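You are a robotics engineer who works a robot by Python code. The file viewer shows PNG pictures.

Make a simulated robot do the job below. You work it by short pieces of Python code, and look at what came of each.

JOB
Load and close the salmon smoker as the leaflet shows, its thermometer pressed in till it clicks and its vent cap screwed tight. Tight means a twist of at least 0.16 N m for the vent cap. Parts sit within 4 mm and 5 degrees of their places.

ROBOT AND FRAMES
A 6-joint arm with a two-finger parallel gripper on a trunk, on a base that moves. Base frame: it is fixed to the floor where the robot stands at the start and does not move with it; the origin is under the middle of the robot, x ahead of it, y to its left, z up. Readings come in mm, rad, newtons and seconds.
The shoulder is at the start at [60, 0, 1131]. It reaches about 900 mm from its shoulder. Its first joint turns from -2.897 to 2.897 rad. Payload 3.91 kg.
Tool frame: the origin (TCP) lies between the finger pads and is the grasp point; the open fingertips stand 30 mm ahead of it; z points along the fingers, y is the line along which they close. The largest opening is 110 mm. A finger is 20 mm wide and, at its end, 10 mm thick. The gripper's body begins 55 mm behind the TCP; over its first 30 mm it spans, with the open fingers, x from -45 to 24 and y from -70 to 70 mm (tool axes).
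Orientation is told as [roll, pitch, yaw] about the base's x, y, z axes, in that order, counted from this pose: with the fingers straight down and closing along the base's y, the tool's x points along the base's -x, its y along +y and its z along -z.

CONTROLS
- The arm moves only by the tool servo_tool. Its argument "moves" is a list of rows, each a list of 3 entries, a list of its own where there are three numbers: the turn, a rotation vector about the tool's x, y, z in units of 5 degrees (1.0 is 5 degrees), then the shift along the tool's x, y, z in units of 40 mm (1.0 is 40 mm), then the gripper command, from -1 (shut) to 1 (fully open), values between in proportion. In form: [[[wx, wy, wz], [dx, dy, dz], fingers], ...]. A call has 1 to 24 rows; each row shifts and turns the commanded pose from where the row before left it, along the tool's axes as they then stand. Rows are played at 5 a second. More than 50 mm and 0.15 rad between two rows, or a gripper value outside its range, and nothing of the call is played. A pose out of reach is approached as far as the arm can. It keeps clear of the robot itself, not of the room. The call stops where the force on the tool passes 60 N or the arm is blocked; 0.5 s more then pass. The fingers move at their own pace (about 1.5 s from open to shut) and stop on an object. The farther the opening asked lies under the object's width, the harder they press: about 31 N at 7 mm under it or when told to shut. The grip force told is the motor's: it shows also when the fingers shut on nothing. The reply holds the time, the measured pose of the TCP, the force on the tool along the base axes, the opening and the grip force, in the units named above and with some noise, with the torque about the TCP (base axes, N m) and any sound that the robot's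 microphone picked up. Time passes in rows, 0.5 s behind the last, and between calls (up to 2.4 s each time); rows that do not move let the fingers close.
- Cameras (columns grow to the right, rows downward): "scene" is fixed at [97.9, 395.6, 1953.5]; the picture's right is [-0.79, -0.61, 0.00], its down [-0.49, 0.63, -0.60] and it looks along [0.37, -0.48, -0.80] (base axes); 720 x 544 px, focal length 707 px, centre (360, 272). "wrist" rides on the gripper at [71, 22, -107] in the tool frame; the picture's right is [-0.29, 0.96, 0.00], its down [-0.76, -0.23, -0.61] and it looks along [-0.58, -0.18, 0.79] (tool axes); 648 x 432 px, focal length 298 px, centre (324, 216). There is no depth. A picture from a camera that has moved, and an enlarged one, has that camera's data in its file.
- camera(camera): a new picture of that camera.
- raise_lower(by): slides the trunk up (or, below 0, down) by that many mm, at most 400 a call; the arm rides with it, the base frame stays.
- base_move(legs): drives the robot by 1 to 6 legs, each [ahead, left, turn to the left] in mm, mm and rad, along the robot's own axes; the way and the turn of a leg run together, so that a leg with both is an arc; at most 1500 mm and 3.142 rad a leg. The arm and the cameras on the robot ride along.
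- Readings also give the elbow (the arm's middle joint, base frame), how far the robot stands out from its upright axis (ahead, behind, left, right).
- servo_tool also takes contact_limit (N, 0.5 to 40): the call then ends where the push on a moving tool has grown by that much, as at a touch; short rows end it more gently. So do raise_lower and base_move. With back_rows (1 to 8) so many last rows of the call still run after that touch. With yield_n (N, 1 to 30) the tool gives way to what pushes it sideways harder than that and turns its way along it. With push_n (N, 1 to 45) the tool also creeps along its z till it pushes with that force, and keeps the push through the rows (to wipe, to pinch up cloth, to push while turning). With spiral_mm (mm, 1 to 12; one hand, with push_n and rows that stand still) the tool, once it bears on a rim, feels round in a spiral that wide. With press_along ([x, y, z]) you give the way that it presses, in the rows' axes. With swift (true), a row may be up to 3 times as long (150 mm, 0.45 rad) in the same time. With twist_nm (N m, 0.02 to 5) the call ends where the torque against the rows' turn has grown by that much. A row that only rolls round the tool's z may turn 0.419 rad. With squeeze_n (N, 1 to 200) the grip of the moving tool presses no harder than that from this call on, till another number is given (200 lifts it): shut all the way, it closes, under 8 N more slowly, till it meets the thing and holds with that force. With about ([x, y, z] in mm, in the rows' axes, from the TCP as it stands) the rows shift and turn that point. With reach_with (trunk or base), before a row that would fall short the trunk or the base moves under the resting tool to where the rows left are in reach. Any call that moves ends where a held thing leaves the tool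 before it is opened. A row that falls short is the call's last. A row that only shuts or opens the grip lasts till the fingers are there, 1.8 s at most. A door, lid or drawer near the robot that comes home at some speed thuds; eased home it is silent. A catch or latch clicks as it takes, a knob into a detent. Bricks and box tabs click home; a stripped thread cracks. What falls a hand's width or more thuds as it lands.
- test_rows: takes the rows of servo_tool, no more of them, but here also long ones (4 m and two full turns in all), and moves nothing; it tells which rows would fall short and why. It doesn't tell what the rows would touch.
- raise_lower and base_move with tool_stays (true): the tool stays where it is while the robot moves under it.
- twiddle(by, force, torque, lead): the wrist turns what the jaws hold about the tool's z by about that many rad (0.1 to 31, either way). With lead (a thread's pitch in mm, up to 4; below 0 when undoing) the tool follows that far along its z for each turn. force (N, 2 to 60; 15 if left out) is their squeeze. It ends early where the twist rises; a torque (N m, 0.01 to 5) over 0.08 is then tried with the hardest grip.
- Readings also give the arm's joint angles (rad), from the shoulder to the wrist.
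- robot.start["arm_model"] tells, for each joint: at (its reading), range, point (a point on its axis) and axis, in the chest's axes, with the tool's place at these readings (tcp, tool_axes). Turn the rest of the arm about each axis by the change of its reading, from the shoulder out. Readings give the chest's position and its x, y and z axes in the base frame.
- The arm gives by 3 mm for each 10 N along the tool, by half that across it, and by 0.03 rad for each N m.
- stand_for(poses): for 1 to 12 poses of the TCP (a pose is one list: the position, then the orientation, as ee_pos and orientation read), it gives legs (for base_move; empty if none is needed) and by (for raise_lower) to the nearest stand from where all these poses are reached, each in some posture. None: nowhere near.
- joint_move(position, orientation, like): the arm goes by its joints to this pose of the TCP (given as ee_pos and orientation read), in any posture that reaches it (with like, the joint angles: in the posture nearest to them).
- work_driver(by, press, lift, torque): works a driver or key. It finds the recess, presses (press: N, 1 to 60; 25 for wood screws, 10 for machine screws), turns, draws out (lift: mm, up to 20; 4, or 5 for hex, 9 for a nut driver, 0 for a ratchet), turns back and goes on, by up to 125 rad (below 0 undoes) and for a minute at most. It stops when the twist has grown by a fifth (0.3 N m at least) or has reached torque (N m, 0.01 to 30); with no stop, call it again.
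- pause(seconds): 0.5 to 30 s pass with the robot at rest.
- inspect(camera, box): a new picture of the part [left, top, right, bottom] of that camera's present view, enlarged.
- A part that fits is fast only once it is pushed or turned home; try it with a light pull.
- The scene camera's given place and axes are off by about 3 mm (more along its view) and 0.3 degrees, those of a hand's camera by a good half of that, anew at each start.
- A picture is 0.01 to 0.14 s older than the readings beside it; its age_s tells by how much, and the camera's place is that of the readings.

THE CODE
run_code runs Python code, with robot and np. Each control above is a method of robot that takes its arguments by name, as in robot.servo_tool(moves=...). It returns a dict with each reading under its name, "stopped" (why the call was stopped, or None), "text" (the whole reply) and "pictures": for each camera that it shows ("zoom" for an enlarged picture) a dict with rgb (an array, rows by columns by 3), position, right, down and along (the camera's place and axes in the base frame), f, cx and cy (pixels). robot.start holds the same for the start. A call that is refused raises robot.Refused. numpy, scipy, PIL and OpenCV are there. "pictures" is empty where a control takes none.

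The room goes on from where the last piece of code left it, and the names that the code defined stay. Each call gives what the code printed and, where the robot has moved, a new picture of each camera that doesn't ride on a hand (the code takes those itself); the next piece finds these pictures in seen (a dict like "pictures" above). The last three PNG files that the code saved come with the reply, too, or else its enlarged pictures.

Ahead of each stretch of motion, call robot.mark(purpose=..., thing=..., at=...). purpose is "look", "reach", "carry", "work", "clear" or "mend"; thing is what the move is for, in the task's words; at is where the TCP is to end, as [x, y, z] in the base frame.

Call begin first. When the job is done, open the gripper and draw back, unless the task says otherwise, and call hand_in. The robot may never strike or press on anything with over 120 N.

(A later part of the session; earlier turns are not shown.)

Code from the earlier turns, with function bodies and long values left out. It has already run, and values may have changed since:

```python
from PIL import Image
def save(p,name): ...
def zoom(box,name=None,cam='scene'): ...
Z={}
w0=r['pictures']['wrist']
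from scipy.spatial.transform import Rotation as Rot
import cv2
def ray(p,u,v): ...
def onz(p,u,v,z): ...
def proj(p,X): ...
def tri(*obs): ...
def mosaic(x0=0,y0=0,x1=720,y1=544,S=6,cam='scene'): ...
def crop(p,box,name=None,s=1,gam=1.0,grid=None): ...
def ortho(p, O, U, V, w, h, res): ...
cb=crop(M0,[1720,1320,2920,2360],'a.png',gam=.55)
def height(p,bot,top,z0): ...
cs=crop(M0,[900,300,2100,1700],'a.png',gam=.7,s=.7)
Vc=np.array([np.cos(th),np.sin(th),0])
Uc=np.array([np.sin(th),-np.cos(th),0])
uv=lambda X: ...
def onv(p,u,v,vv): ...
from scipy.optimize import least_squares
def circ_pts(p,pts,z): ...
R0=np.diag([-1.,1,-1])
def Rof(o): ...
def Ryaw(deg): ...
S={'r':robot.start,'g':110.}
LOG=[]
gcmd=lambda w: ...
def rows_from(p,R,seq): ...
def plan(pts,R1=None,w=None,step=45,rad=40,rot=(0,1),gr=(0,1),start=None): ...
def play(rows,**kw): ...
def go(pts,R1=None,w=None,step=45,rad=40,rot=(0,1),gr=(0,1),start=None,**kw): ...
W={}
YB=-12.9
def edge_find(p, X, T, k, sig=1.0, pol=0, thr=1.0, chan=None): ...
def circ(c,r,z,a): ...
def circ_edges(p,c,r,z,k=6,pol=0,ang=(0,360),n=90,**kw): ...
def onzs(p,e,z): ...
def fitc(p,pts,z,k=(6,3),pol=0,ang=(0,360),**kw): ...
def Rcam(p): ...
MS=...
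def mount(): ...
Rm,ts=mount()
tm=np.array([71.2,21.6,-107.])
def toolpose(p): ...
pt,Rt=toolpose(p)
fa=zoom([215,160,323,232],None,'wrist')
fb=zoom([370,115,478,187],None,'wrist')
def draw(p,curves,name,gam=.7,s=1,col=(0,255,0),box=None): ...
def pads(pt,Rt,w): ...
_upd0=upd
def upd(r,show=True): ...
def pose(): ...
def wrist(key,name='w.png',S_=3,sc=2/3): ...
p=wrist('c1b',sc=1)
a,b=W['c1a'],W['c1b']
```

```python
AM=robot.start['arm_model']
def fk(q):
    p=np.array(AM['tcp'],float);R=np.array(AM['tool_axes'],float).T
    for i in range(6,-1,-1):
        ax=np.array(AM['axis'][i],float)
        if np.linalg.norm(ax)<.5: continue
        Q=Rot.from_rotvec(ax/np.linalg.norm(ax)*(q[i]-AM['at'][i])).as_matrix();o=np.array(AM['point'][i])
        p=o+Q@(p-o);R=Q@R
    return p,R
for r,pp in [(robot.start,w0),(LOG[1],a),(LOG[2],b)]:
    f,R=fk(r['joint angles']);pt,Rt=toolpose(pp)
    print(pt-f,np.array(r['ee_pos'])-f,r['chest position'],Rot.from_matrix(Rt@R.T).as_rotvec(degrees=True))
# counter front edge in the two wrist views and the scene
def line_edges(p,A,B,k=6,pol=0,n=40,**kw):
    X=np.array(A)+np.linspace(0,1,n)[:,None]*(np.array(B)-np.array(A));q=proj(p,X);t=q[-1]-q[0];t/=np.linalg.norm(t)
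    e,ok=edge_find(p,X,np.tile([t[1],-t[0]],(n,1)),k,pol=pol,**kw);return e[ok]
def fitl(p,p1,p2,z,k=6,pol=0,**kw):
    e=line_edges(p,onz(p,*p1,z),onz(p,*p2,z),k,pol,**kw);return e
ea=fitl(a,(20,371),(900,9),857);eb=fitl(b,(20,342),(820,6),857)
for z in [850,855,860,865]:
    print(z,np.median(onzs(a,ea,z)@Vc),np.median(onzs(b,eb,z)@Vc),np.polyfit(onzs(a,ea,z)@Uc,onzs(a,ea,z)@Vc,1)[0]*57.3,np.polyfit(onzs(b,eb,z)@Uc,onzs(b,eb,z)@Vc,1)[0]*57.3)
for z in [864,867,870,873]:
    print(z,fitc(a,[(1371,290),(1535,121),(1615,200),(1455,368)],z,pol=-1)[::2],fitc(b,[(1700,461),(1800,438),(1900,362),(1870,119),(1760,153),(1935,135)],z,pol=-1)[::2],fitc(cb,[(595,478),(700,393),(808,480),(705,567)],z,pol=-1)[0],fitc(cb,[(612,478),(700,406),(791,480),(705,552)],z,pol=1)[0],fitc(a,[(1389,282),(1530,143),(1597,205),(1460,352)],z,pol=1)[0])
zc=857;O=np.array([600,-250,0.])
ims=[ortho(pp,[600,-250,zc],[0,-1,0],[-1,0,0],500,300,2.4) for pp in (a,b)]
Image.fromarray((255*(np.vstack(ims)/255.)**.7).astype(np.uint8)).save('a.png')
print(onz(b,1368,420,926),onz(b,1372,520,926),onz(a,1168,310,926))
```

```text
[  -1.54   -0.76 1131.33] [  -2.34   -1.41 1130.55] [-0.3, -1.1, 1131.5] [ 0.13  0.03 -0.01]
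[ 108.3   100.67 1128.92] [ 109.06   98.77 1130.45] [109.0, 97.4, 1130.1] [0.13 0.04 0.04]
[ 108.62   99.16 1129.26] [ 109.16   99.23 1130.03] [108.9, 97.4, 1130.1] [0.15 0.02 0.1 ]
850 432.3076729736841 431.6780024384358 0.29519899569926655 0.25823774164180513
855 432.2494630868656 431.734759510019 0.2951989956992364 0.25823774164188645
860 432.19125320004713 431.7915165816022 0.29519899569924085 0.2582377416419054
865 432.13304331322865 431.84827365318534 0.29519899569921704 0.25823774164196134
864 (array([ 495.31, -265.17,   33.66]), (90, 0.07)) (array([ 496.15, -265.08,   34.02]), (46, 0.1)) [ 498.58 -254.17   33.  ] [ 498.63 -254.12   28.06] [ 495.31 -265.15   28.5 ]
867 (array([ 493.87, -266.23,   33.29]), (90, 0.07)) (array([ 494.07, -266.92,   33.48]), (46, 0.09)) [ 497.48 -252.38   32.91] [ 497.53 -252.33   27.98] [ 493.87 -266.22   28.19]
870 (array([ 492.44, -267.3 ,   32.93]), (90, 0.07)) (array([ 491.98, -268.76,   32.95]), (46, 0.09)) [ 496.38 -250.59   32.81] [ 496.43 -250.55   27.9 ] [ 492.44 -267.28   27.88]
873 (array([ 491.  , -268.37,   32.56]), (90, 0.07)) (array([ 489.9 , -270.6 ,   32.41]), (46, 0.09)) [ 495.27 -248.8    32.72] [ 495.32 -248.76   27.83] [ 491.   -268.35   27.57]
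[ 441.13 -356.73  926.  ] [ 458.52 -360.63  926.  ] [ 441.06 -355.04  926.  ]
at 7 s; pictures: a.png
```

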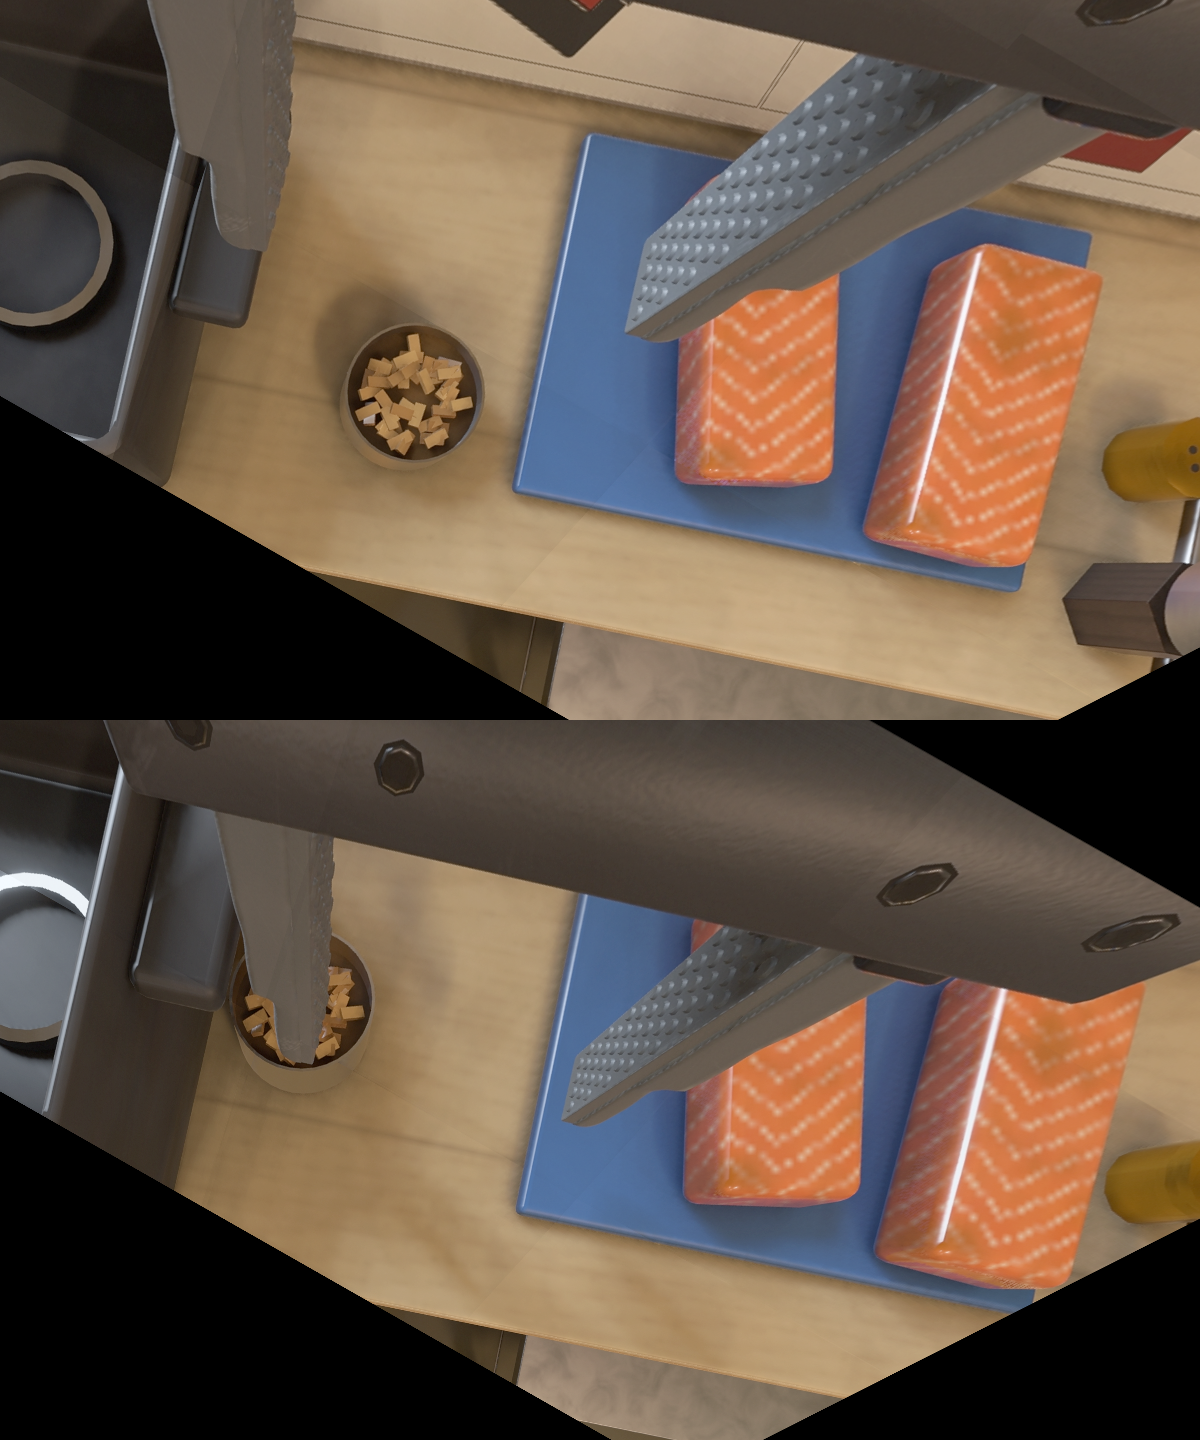

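```python
CH={'h':0.0016,'s':[],'trunk':19.0}
def Rz(a): return Rot.from_rotvec([0,0,a]).as_matrix()
RMS=[]
def addsample(r,p):
    global Rm
    f,R=fk(r['joint angles']);f=Rz(CH['h'])@f;R=Rz(CH['h'])@R
    RMS.append(R.T@Rcam(p));Rm=Rot.from_matrix(RMS).mean().as_matrix()
    dz=np.array([0,0,CH['trunk']-r['trunk travel left (down, up)'][1]])
    CH['s']+=[np.array(r['ee_pos'])-f-dz,np.array(p['position'])-R@tm-f-dz]
def fkpose(r):
    f,R=fk(r['joint angles']);dz=np.array([0,0,CH['trunk']-r['trunk travel left (down, up)'][1]])
    return CH['o']+dz+Rz(CH['h'])@f,Rot.from_matrix(Rz(CH['h'])@R).as_matrix()
def fixcam(p,r):
    pt,Rt=fkpose(r);Rc=Rt@Rm;p['raw']=p.get('raw',(p['position'],Rcam(p)));p['r']={k:v for k,v in r.items() if k!='pictures'}
    p.update(position=pt+Rt@tm,right=Rc[:,0],down=Rc[:,1],along=Rc[:,2],ee=(pt,Rt));return p
addsample(LOG[1],a);addsample(LOG[2],b);CH['o']=np.mean(CH['s'],0);print(CH['o'])
Ra_meas=Rof([*np.radians([0.09,0.24,-12.82])])
Rc_=Ryaw(np.degrees(.0016))@Rof([.002,0,.002]).T@Ryaw(YB)@Ra_meas.T@Ryaw(YB)
fixcam(a,LOG[1]);fixcam(b,LOG[2])
def pose(): return fkpose(S['r'])
eul=lambda R:Rot.from_matrix(R@R0).as_euler('xyz',degrees=True)
S['cmd']=(pose()[0],Rc_);print(pose()[0],eul(pose()[1]),eul(Rc_))
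def upd(r,show=True):
    S['r']=r;LOG.append({k:v for k,v in r.items() if k!='pictures'})
    p=robot.camera(camera='wrist')['pictures']['wrist'];addsample(r,p);pt,Rt=fkpose(r)
    extra=[l for l in r['text'].split('\n') if not l.startswith(('time','ee_pos','orientation','force:','torque','grip_','joint','elbow','trunk','robot x','stands','chest'))]
    print('t',r['time'],'fk',pt,eul(Rt),'ee',r['ee_pos'],'F',r['force'],'T',r['torque'],'w',r['grip_width'],r['grip_force'],'trunk',r['trunk travel left (down, up)'][1],'stop',r['stopped'],extra)
    return r
def wrist(key,name='w.png',S_=3,sc=2/3):
    p=fixcam(mosaic(0,0,648,330,S_,'wrist'),S['r']);W[key]=p
    if name: crop(p,[0,0,648*S_,330*S_],name,s=sc,gam=.7)
    return p
def play(rows,**kw):
    for i in range(0,len(rows),24):
        r=upd(robot.servo_tool(moves=rows[i:i+24],**kw));p,R=S['cmd']
        for w_,d_,g_ in rows[i:i+24]:
            p=p+R@np.array(d_)*40;R=R@Rot.from_rotvec(np.radians(5)*np.array(w_)).as_matrix();S['g']=(g_+1)*55
        S['cmd']=(p,R)
        if r['stopped'] or 'push_n' in kw or 'yield_n' in kw: S['cmd']=pose()
        if r['stopped']: break
    return r
def go(pts,R1=None,w=None,step=45,rad=40,rot=(0,1),gr=(0,1),tail=(),**kw):
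    rows,w=plan(pts,R1,w,step,rad,rot,gr,S['cmd'])
    return play(rows+[[[0,0,0],[0,0,0],gcmd(t)] for t in tail],**kw)
cup1=fitc(b,[(1115,495),(1150,420),(1260,369),(1340,405),(1360,470),(1150,568),(1200,585)],880,pol=1);print(cup1[::2])
rR=[fitc(a,[492.4,-268,33],870,pol=-1)[0],fitc(b,[492.2,-268.4,33],870,pol=-1)[0]];print(rR)
Ub=np.array([np.sin(np.radians(YB)),-np.cos(np.radians(YB)),0]);Vb=np.array([np.cos(np.radians(YB)),np.sin(np.radians(YB)),0])
G=np.r_[cup1[0][:2],0]+2.2*Ub
p0,Ra=S['cmd'];R1=Ryaw(YB-90);rv=Rot.from_matrix(Ra.T@R1).as_rotvec();n=15
fr=np.cumsum([.4,.8]+[1]*9+[.8,.5,.2,0]);fr/=fr[-1]
ft=np.cumsum([0,.1,.2,.3,.5,.7,.9,1,1,1,1,.9,.7,.4,.2]);ft/=ft[-1]
T_=G+[0,0,935];seq=[(p0+(T_-p0)*x,Ra@Rot.from_rotvec(rv*y).as_matrix(),72) for x,y in zip(ft,fr)]
BC=np.r_[rR[1][:2],0]-52*Ub
print('min u of finger',[round(min(((q+Q@np.array([sx,sy,0]))-BC)@Ub for sx in(-10,10) for sy in(-48,48)),1) for q,Q,_ in seq])
rows=rows_from(p0,Ra,seq);print(robot.test_rows(moves=rows)['text'])
```

```text
[ 108.01   98.83 1129.73]
[ 429.18 -418.09  946.9 ] [ -0.2    0.02 -12.86] [ -0.2   -0.27 -13.  ]
(array([ 470.29, -376.14,   25.74]), (70, 0.07))
[array([ 493.19, -268.07,   33.02]), array([ 492.4 , -268.22,   32.99])]
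min u of finger [np.float64(163.7), np.float64(162.7), np.float64(161.8), np.float64(161.2), np.float64(160.4), np.float64(159.3), np.float64(158.0), np.float64(156.8), np.float64(156.3), np.float64(156.3), np.float64(156.8), np.float64(156.9), np.float64(156.3), np.float64(155.4), np.float64(154.3)]
every row is in reach
at 7 s; pictures: scene
```

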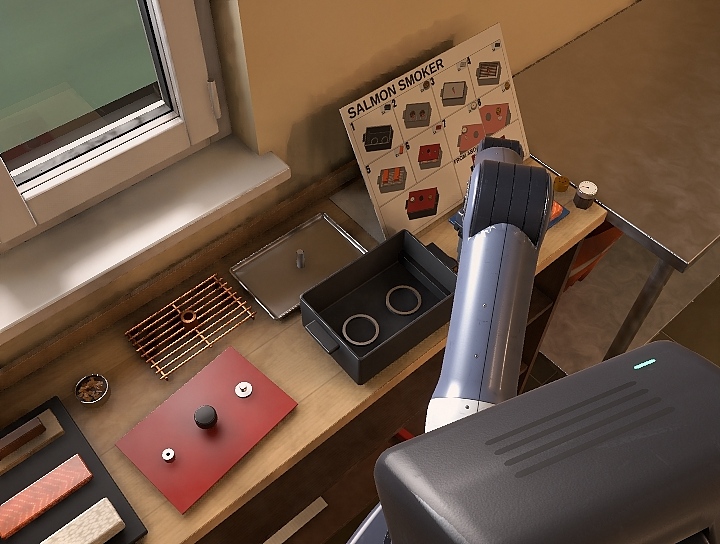

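```python
robot.mark(purpose='reach',thing='wood chip cup',at=[G[0],G[1],899])
play(rows);print(G)
p=wrist('c1c')
```

```text
t 9.9 fk [ 469.3  -376.93  935.12] [  -0.25    0.2  -102.93] ee [469.0, -376.5, 935.5] F [-0.6, 0.1, -0.3] T [0.0, 0.02, -0.03] w 73.6 0.0 trunk 19.0 stop None []
[ 469.8  -378.28    0.  ]
at 10 s; pictures: scene, w.png
```

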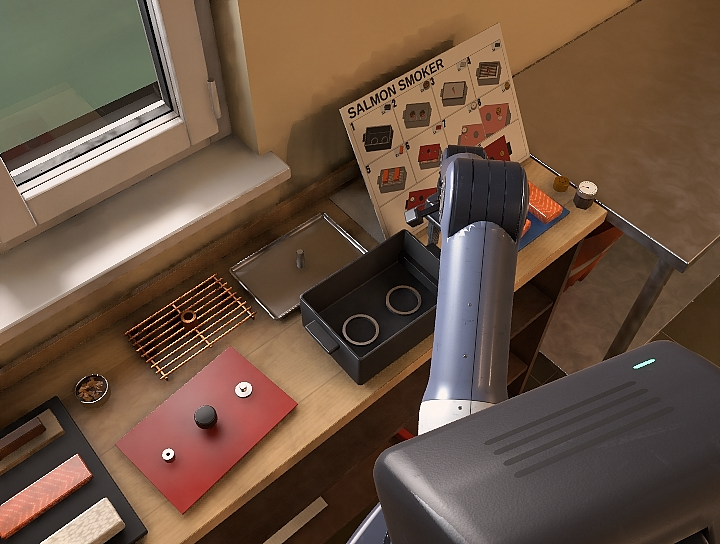

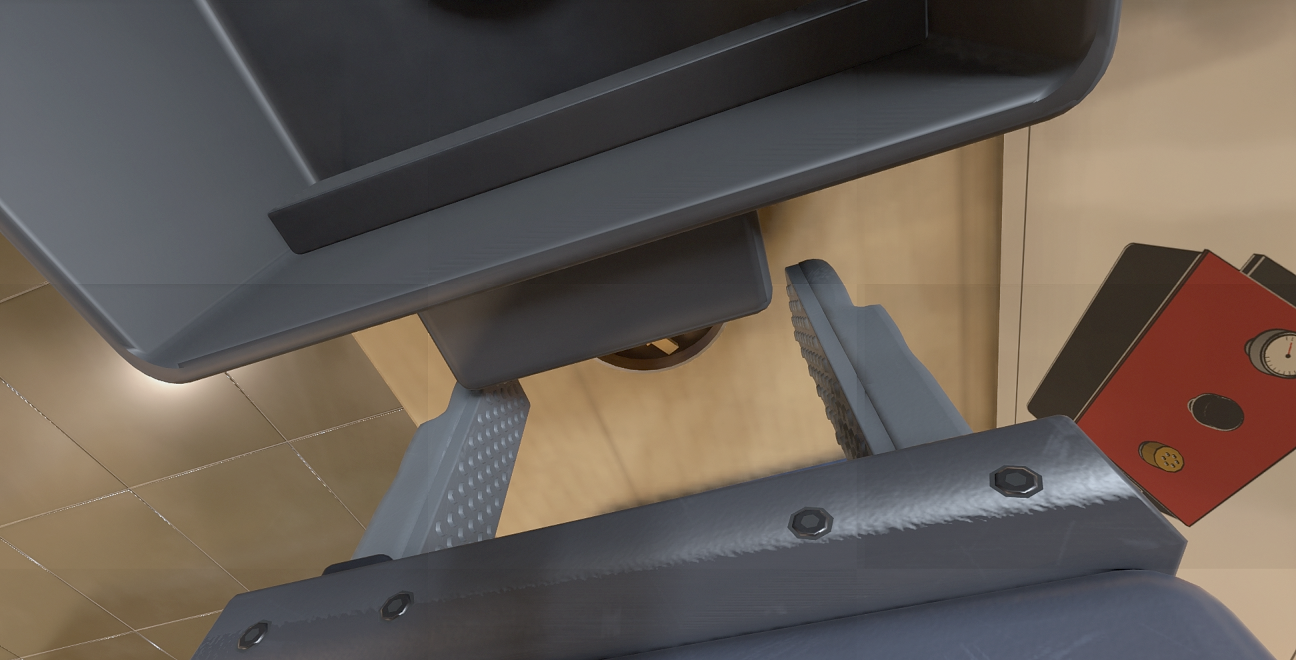

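```python
c=fitc(p,cup1[0],880,pol=1,ang=(-103-35,-103+35));print(c[::2])
e=onzs(p,c[1],880)[:,:2];s=least_squares(lambda x:np.linalg.norm(e-x,axis=1)-25.74,cup1[0][:2]);print(s.x)
if np.linalg.norm(s.x-cup1[0][:2])<2.5:
    r=go([[G[0]+.3,G[1]-1.0,898.5]],step=12,contact_limit=8)
    if not r['stopped']:
        play([[[0,0,0],[0,0,0],gcmd(45)]])
        p=wrist('c1d')
```

```text
(array([ 468.54, -375.43,   25.64]), (90, 0.04))
[ 468.57 -375.33]
t 11.9 fk [ 469.82 -379.92  898.56] [  -0.25    0.2  -102.82] ee [470.1, -380.4, 898.9] F [-0.2, 0.0, -0.3] T [-0.01, 0.02, 0.01] w 73.6 0.0 trunk 19.0 stop None []
t 12.7 fk [ 469.99 -379.57  899.08] [   0.14   -0.06 -102.88] ee [469.8, -380.2, 899.3] F [0.5, -0.1, 0.5] T [0.01, -0.03, 0.05] w 52.7 25.3 trunk 19.0 stop None ['mean force: [0.05, 0.08, 0.27]']
at 13 s; pictures: scene, w.png
```

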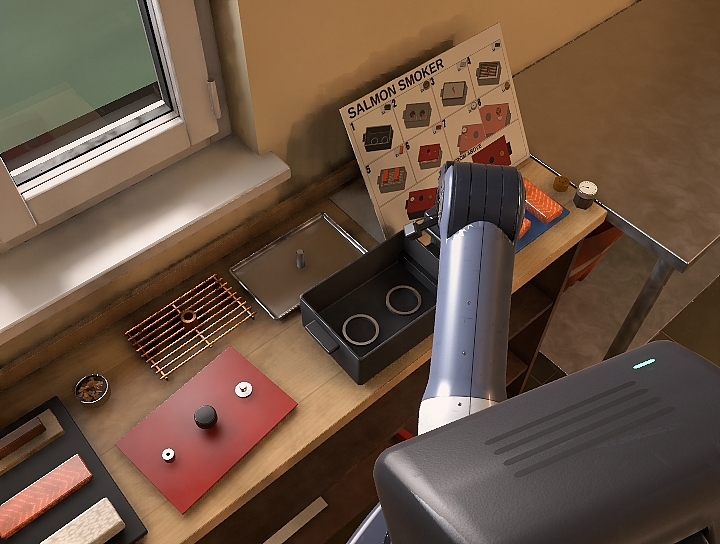

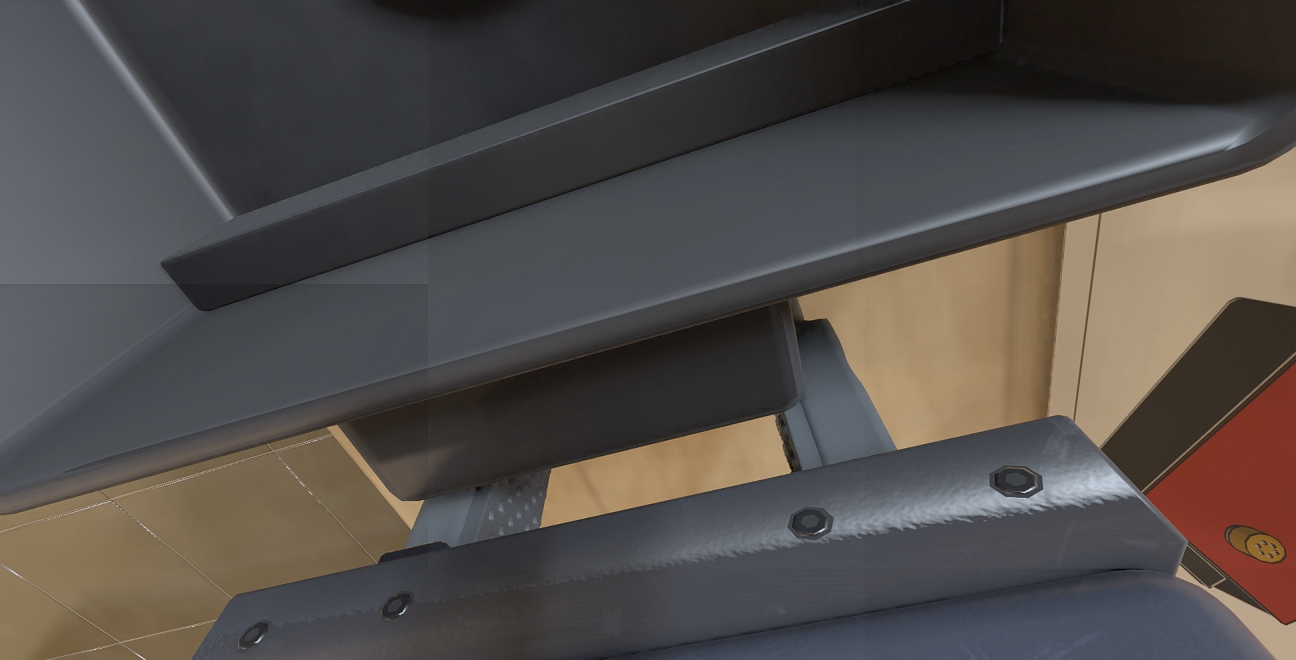

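```python
p0=S['cmd'][0];ringR=np.array([492.0,-267.8,0]);T_=ringR+3.7*Ub
robot.mark(purpose='carry',thing='wood chip cup',at=[T_[0],T_[1],903])
r=go([p0+Ub*24+[0,0,12],p0+Ub*24+[0,0,125],T_+[0,0,1023],T_+[0,0,945]],step=30,rad=35)
p=wrist('c1e',sc=1)
```

```text
t 15.7 fk [ 491.24 -270.18  945.4 ] [   0.14   -0.04 -102.89] ee [491.3, -270.3, 945.7] F [-0.5, 0.3, -0.4] T [-0.01, 0.01, 0.01] w 52.4 30.7 trunk 19.0 stop None []
at 16 s; pictures: scene, w.png
```

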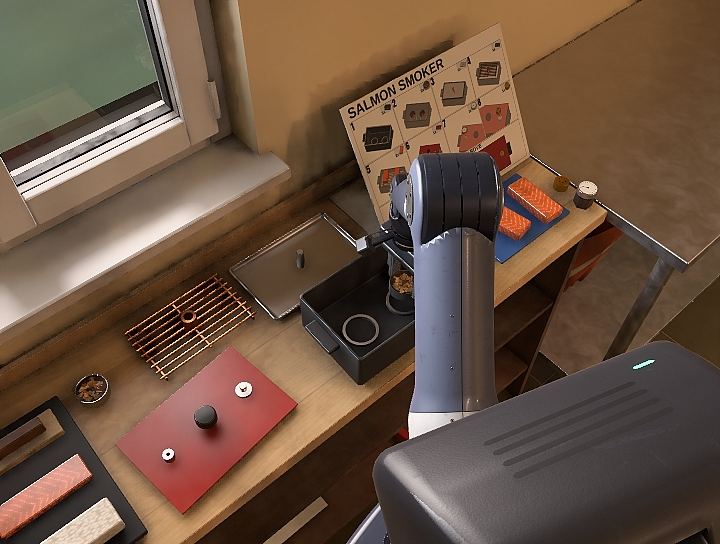

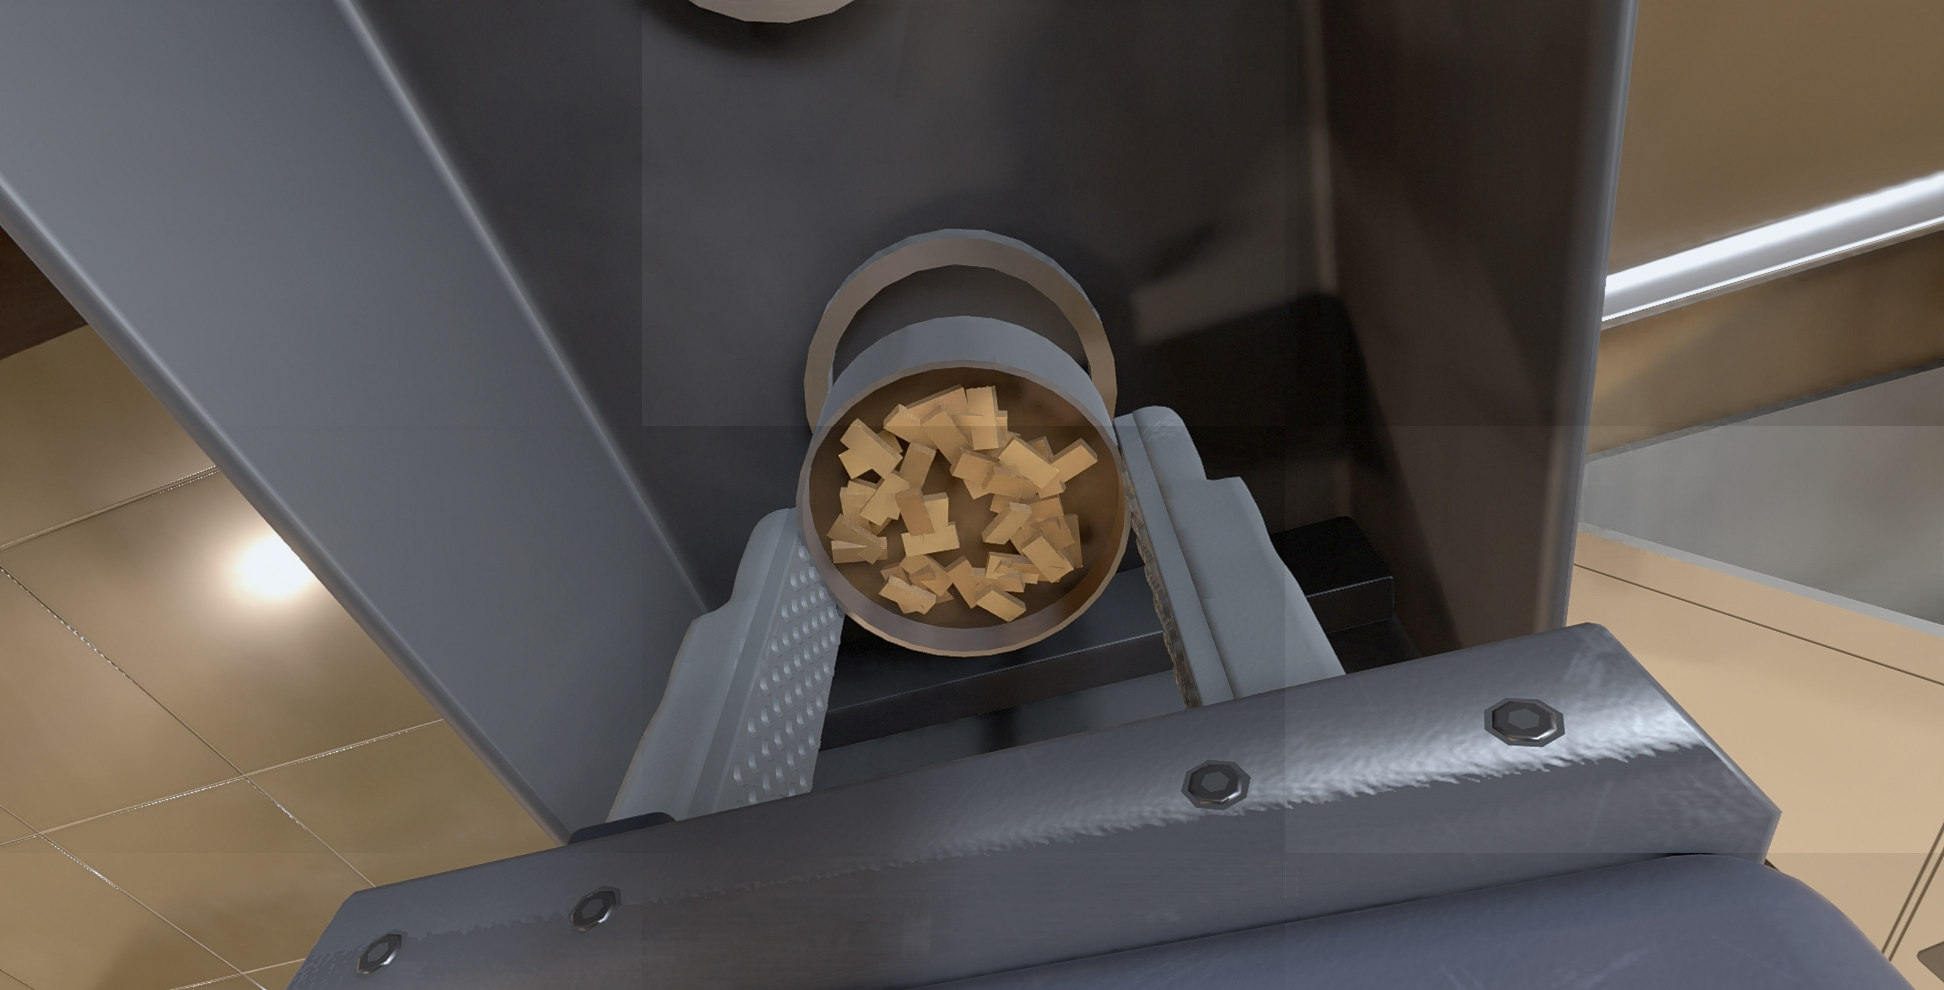

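```python
pt,Rt=pose()
for dz in [-20,-19,-18]:
    c=fitc(p,[(809,500),(965,368),(1121,500),(965,650)],pt[2]+dz,k=(3,2),pol=1);print(dz,c[::2],Rt.T@(np.r_[c[0][:2],pt[2]+dz]-pt))
    c=fitc(p,[(832,380),(965,317),(1090,380)],pt[2]+dz-22,k=(3,2),pol=-1,ang=(10,110));print('  bottom',c[::2])
for z in [869,870,871]:
    print(z,fitc(p,[(834,370),(955,265),(1089,360)],z,k=(4,2),pol=1,ang=(-20,145))[::2])
```

```text
-20 (array([ 491.39, -267.57,   25.85]), (71, 0.05)) [ 2.59 -0.48 20.  ]
  bottom (array([ 490.86, -268.48,   27.41]), (90, 0.03))
-19 (array([ 491.67, -267.08,   25.65]), (70, 0.05)) [ 3.13 -0.31 19.  ]
  bottom (array([ 491.11, -268.06,   27.22]), (90, 0.03))
-18 (array([ 491.96, -266.59,   25.44]), (70, 0.05)) [ 3.67 -0.14 18.  ]
  bottom (array([ 491.36, -267.63,   27.04]), (90, 0.03))
869 (array([ 489.34, -269.3 ,   28.06]), (83, 0.08))
870 (array([ 489.55, -268.95,   27.91]), (83, 0.08))
871 (array([ 489.76, -268.6 ,   27.76]), (83, 0.08))
at 16 s; pictures: none, as the robot has not moved
```

```python
cup_t=Rt.T@(np.array([491.4,-267.5,pt[2]-40])-pt);print(cup_t)
r=go([[489.3,-271.7,915]],step=12)
p=wrist('c1f');pt,Rt=pose();print(pt+Rt@cup_t)
```

```text
[ 2.68 -0.53 40.  ]
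t 16.9 fk [ 489.14 -269.31  915.41] [  -0.      0.06 -102.78] ee [490.0, -269.5, 917.0] F [-1.0, 0.4, -0.1] T [0.01, -0.02, -0.01] w 52.4 30.2 trunk 19.0 stop None []
[ 489.21 -266.54  875.42]
at 17 s; pictures: scene, w.png
```

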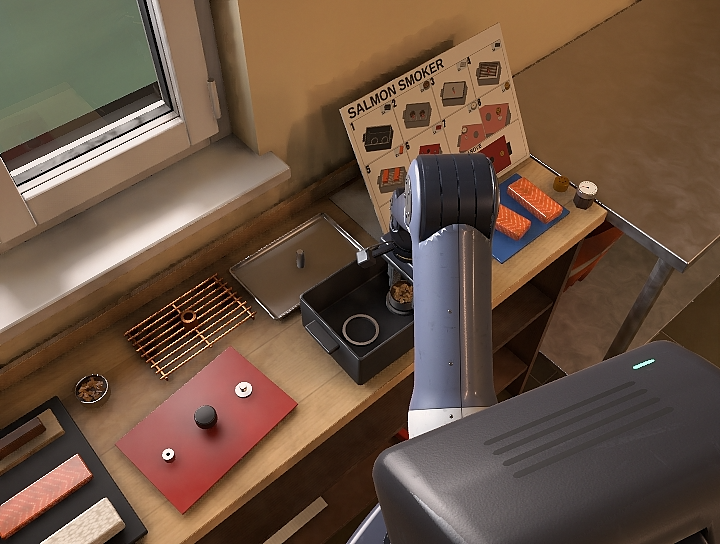

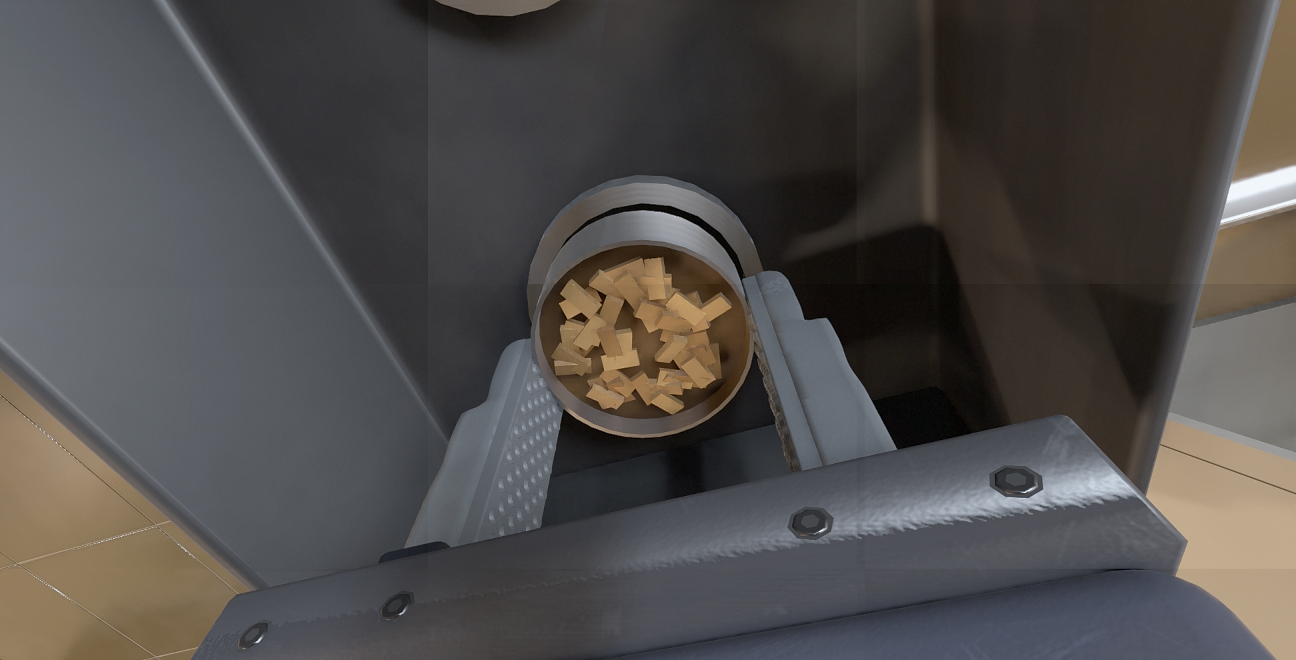

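```python
for z in [869,870,871]:
    print(z,fitc(p,[489.5,-269,28],z,k=(4,2),pol=1,ang=(-10,135))[::2])
print(fitc(p,[(832,380),(965,317),(1090,380)],pt[2]-40,k=(3,2),pol=-1,ang=(10,110))[::2])
for l in LOG[2:]: print(l['joint angles'],l['chest position'],l['chest axes'][2])
print(np.array(CH['s'])-CH['o'])
```

```text
869 (array([ 489.64, -268.03,   27.69]), (66, 0.08))
870 (array([ 489.84, -267.69,   27.56]), (57, 0.07))
871 (array([ 490.26, -267.17,   27.18]), (54, 0.08))
(array([ 489.25, -266.6 ,   26.96]), (90, 0.03))
[1.105, 1.04, 0.0, 1.033, -0.002, 1.066, -0.878] [108.9, 97.4, 1130.1] [0.0004, -0.0009, 1.0]
[1.009, 1.026, 0.0, 1.105, 0.0, 1.016, 0.789] [109.1, 97.4, 1130.1] [0.0005, -0.0008, 1.0]
[1.011, 1.098, 0.0, 1.089, 0.0, 0.96, 0.785] [109.1, 97.4, 1130.1] [0.0005, -0.0009, 1.0]
[1.011, 1.093, 0.0, 1.098, 0.002, 0.948, 0.785] [109.1, 97.4, 1130.1] [0.0005, -0.0008, 1.0]
[0.855, 0.853, 0.0, 1.426, 0.002, 0.86, 0.941] [109.2, 97.7, 1130.1] [0.0006, -0.0006, 1.0]
[0.857, 0.911, 0.0, 1.433, 0.002, 0.798, 0.937] [109.2, 97.7, 1130.1] [0.0006, -0.0006, 1.0]
[[ 0.25 -0.57  0.72]
 [-0.39  1.15 -0.68]
 [ 0.32 -0.11  0.3 ]
 [-0.18 -0.47 -0.34]
 [-0.3   0.43  0.38]
 [-0.56 -0.76  0.04]
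 [ 0.28 -0.48  0.34]
 [ 0.95 -0.75  0.19]
 [-0.19 -0.63  0.22]
 [ 0.2  -1.89 -0.06]
 [ 0.06 -0.12  0.3 ]
 [-1.24  0.26  0.29]
 [ 0.86 -0.19  1.59]
 [-0.33 -1.14  0.62]]
at 17 s; pictures: none, as the robot has not moved
```

```python
def fkpose(r):
    f,R=fk(r['joint angles']);C=Rot.from_matrix(np.array(r['chest axes']).T).as_matrix()
    return np.array(r['chest position'])+C@f+np.array([-1.0,1.0,0]),Rot.from_matrix(C@R).as_matrix()
def addsample(r,p):
    global Rm
    f,R=fkpose(r);RMS.append(R.T@Rcam(p));Rm=Rot.from_matrix(RMS).mean().as_matrix()
    CH['s']+=[np.array(r['ee_pos'])-f,np.array(p['position'])-R@tm-f]
CH['s']=[]
p0=S['cmd'][0]
r=go([p0+[.3,-1.8,-2.5],p0+[.3,-1.8,-15.5]],step=2.5,rad=1,contact_limit=4)
p=wrist('c1g')
```

```text
t 19.0 fk [ 489.77 -272.23  905.44] [   0.09   -0.02 -102.84] ee [490.3, -273.3, 905.4] F [0.4, 0.4, 0.6] T [-0.04, -0.03, 0.01] w 52.4 31.0 trunk 19.0 stop stopped in row 8: the force on the tool changed by as much as was asked; the commanded pose now lies on the row's line, as far along as the tool got ["stopped in row 8: the force on the tool changed by as much as was asked; the commanded pose now lies on the row's line, as far along as the tool got"]
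at 19 s; pictures: scene, w.png
```

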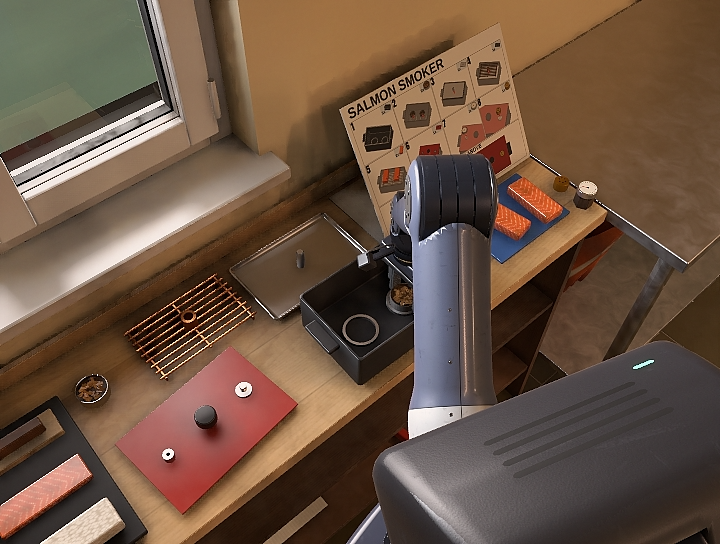

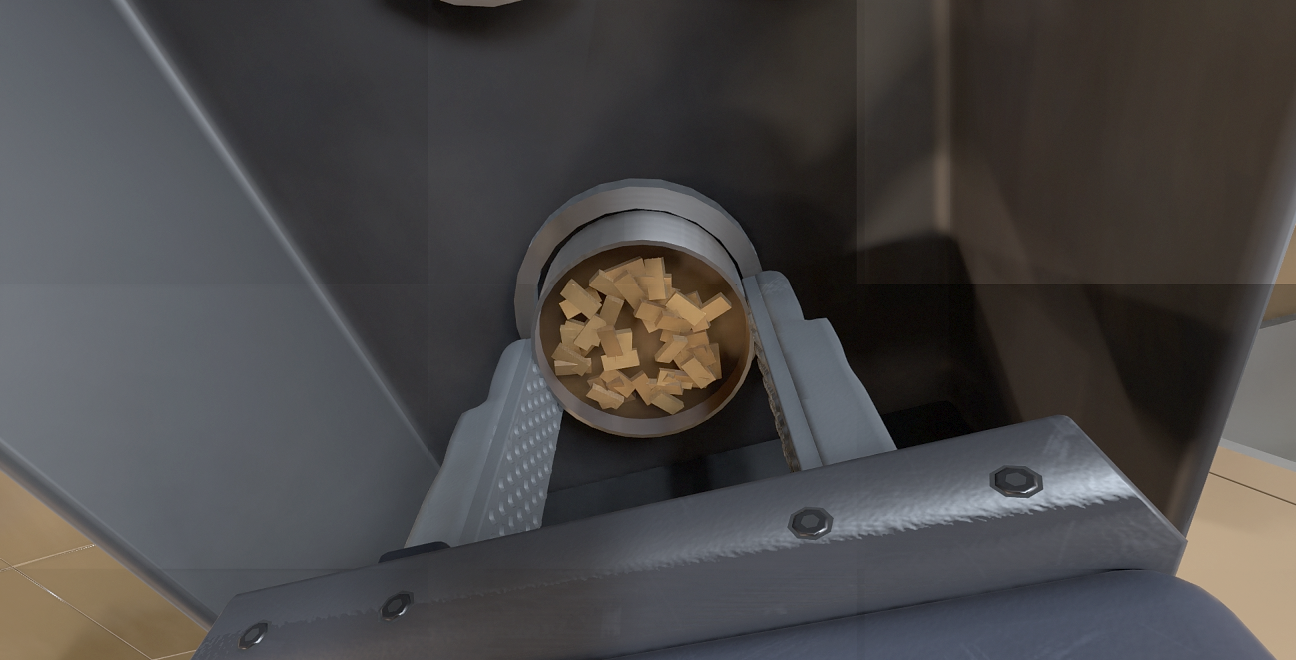

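```python
p0=S['cmd'][0]
robot.mark(purpose='clear',thing='wood chip cup',at=[p0[0],p0[1],1010])
play([[[0,0,0],[0,0,0],gcmd(68)]])
robot.mark(purpose='reach',thing='second wood chip cup',at=[803,214,899])
r=go([[p0[0],p0[1],1022],[560,-100,1025],[765,205,1000]],Ryaw(YB),72,rad=40,rot=(.15,.97),gr=(.2,.5))
p=wrist('c2a',sc=1)
```

```text
t 19.9 fk [ 489.82 -272.31  905.02] [   0.      0.04 -102.78] ee [490.3, -273.7, 905.3] F [-0.1, 0.2, -1.2] T [0.03, 0.02, -0.01] w 68.3 0.0 trunk 19.0 stop None ['mean force: [-0.2, 0.04, -0.16]']
t 24.5 fk [763.04 204.44 999.2 ] [  0.01   0.15 -12.96] ee [764.1, 203.6, 999.5] F [-0.4, -0.5, 0.1] T [0.04, 0.0, 0.0] w 71.2 0.1 trunk 19.0 stop None []
at 24 s; pictures: scene, w.png
```

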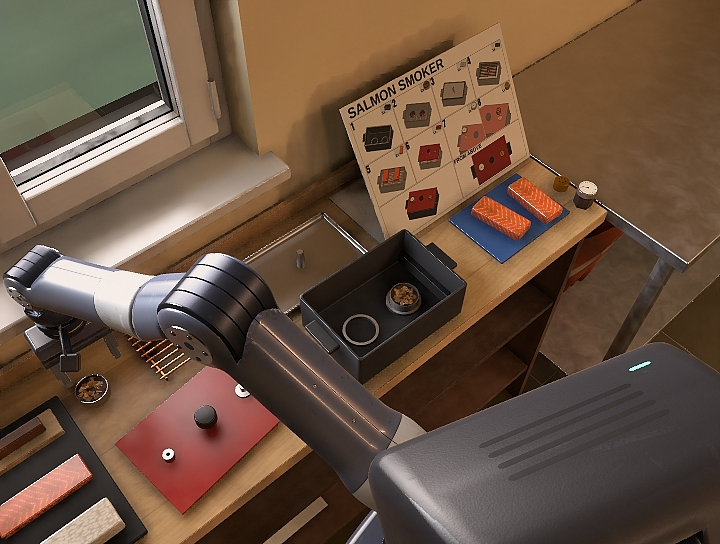

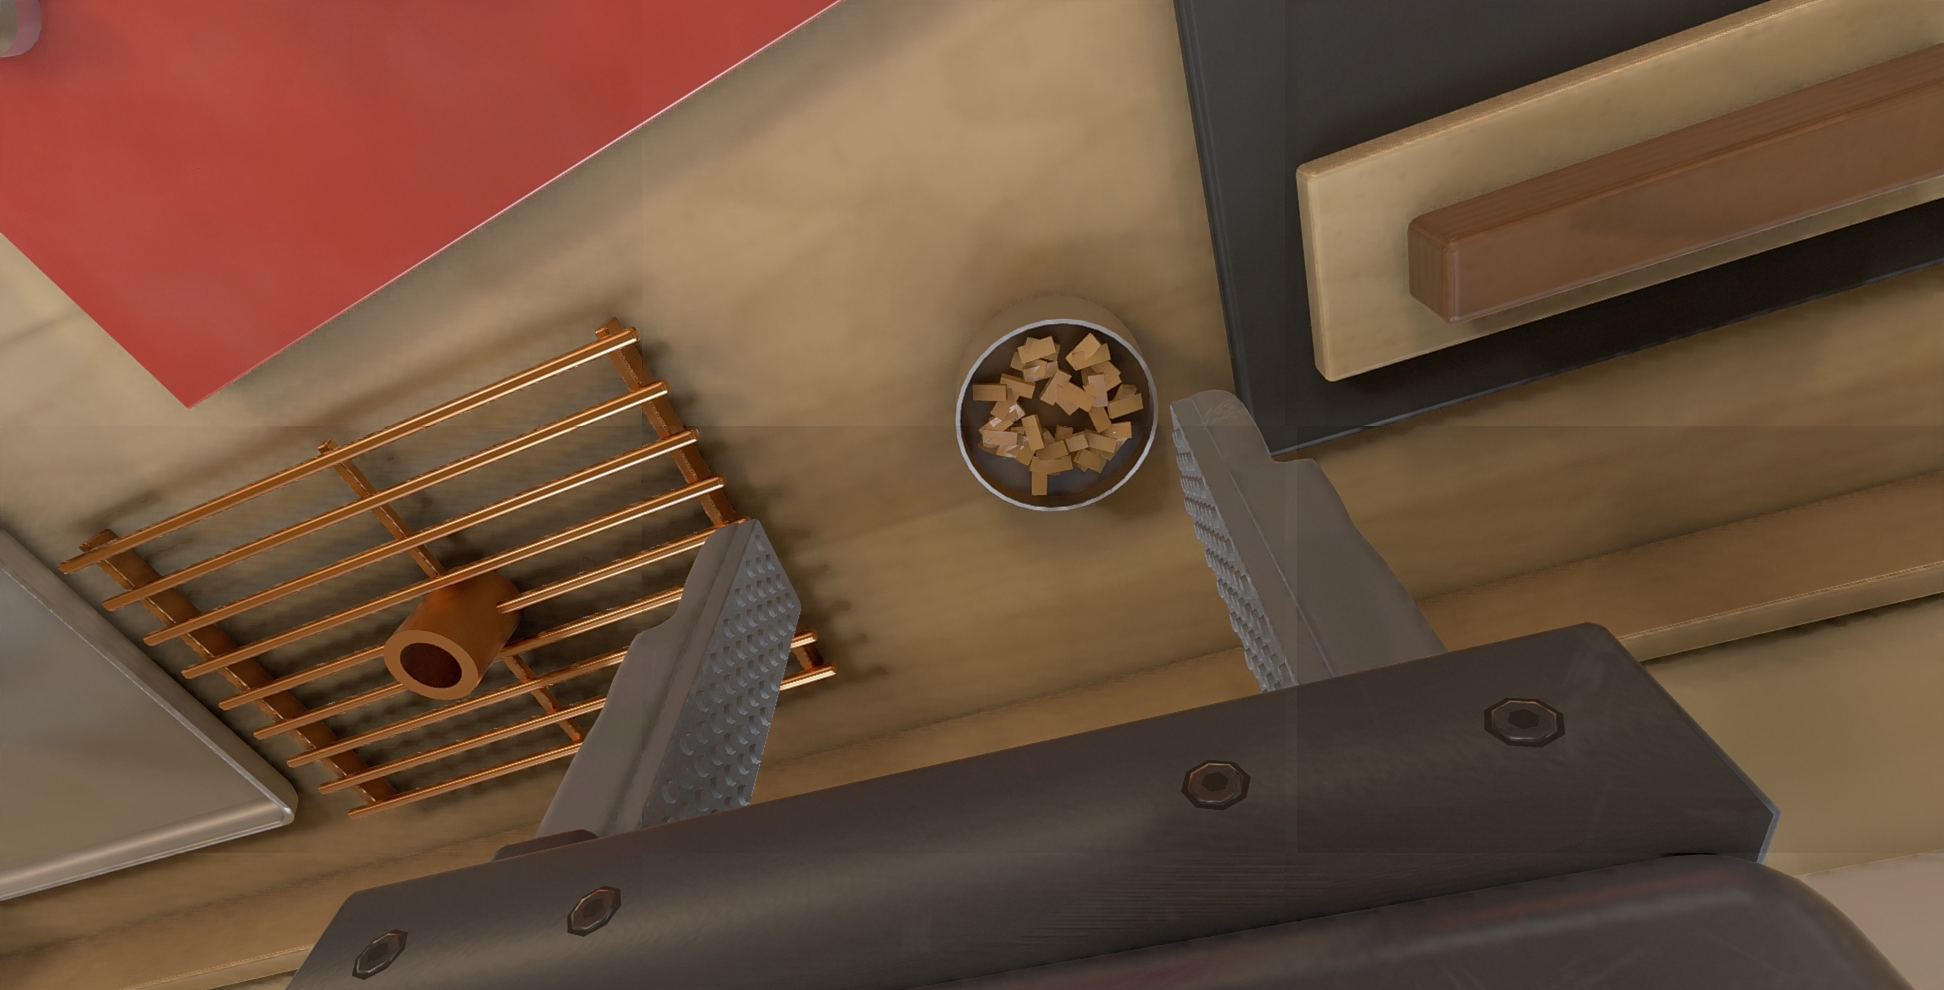

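```python
zg=zoom([0,280,150,400]);crop(zg,[0,0,720,544],'a.png',gam=.6,s=1.3)
zb=zoom([335,265,455,355]);crop(zb,[0,0,720,544],'b.png',gam=.6,s=1.3)
for k in W: fixcam(W[k],W[k]['r'])
for z in [878,880,882]: print(z,fitc(p,[(961,415),(1060,324),(1153,410),(1055,506)],z,k=(3,2),pol=1)[::2])
cs2=fitc(Z['cup'],[(196,305),(380,147),(503,245),(305,411)],880,k=(5,3),pol=1);print(cs2[::2])
for z in [990,1010,1030]:print(uv(onz(p,1900,857,z)),uv(onz(cs,591,535,z)),uv(onz(cs,300,698,z)))
print(uv(onz(p,1700,533,858)),uv(onz(p,1800,622,898)))
```

```text
878 (array([794.47, 212.7 ,  25.93]), (88, 0.06))
880 (array([793.63, 212.96,  25.7 ]), (88, 0.06))
882 (array([792.79, 213.21,  25.47]), (88, 0.06))
(array([803.42, 228.61,  26.01]), (90, 0.08))
[-508.89  826.83  990.  ] [112.77 827.21 990.  ] [-42.5  830.43 990.  ]
[-486.31  793.98 1010.  ] [ 101.98  810.37 1010.  ] [ -50.07  813.52 1010.  ]
[-463.74  761.12 1030.  ] [  91.18  793.54 1030.  ] [ -57.64  796.62 1030.  ]
[-552.64  843.64  858.  ] [-556.2   851.25  898.  ]
at 24 s; pictures: a.png, b.png
```

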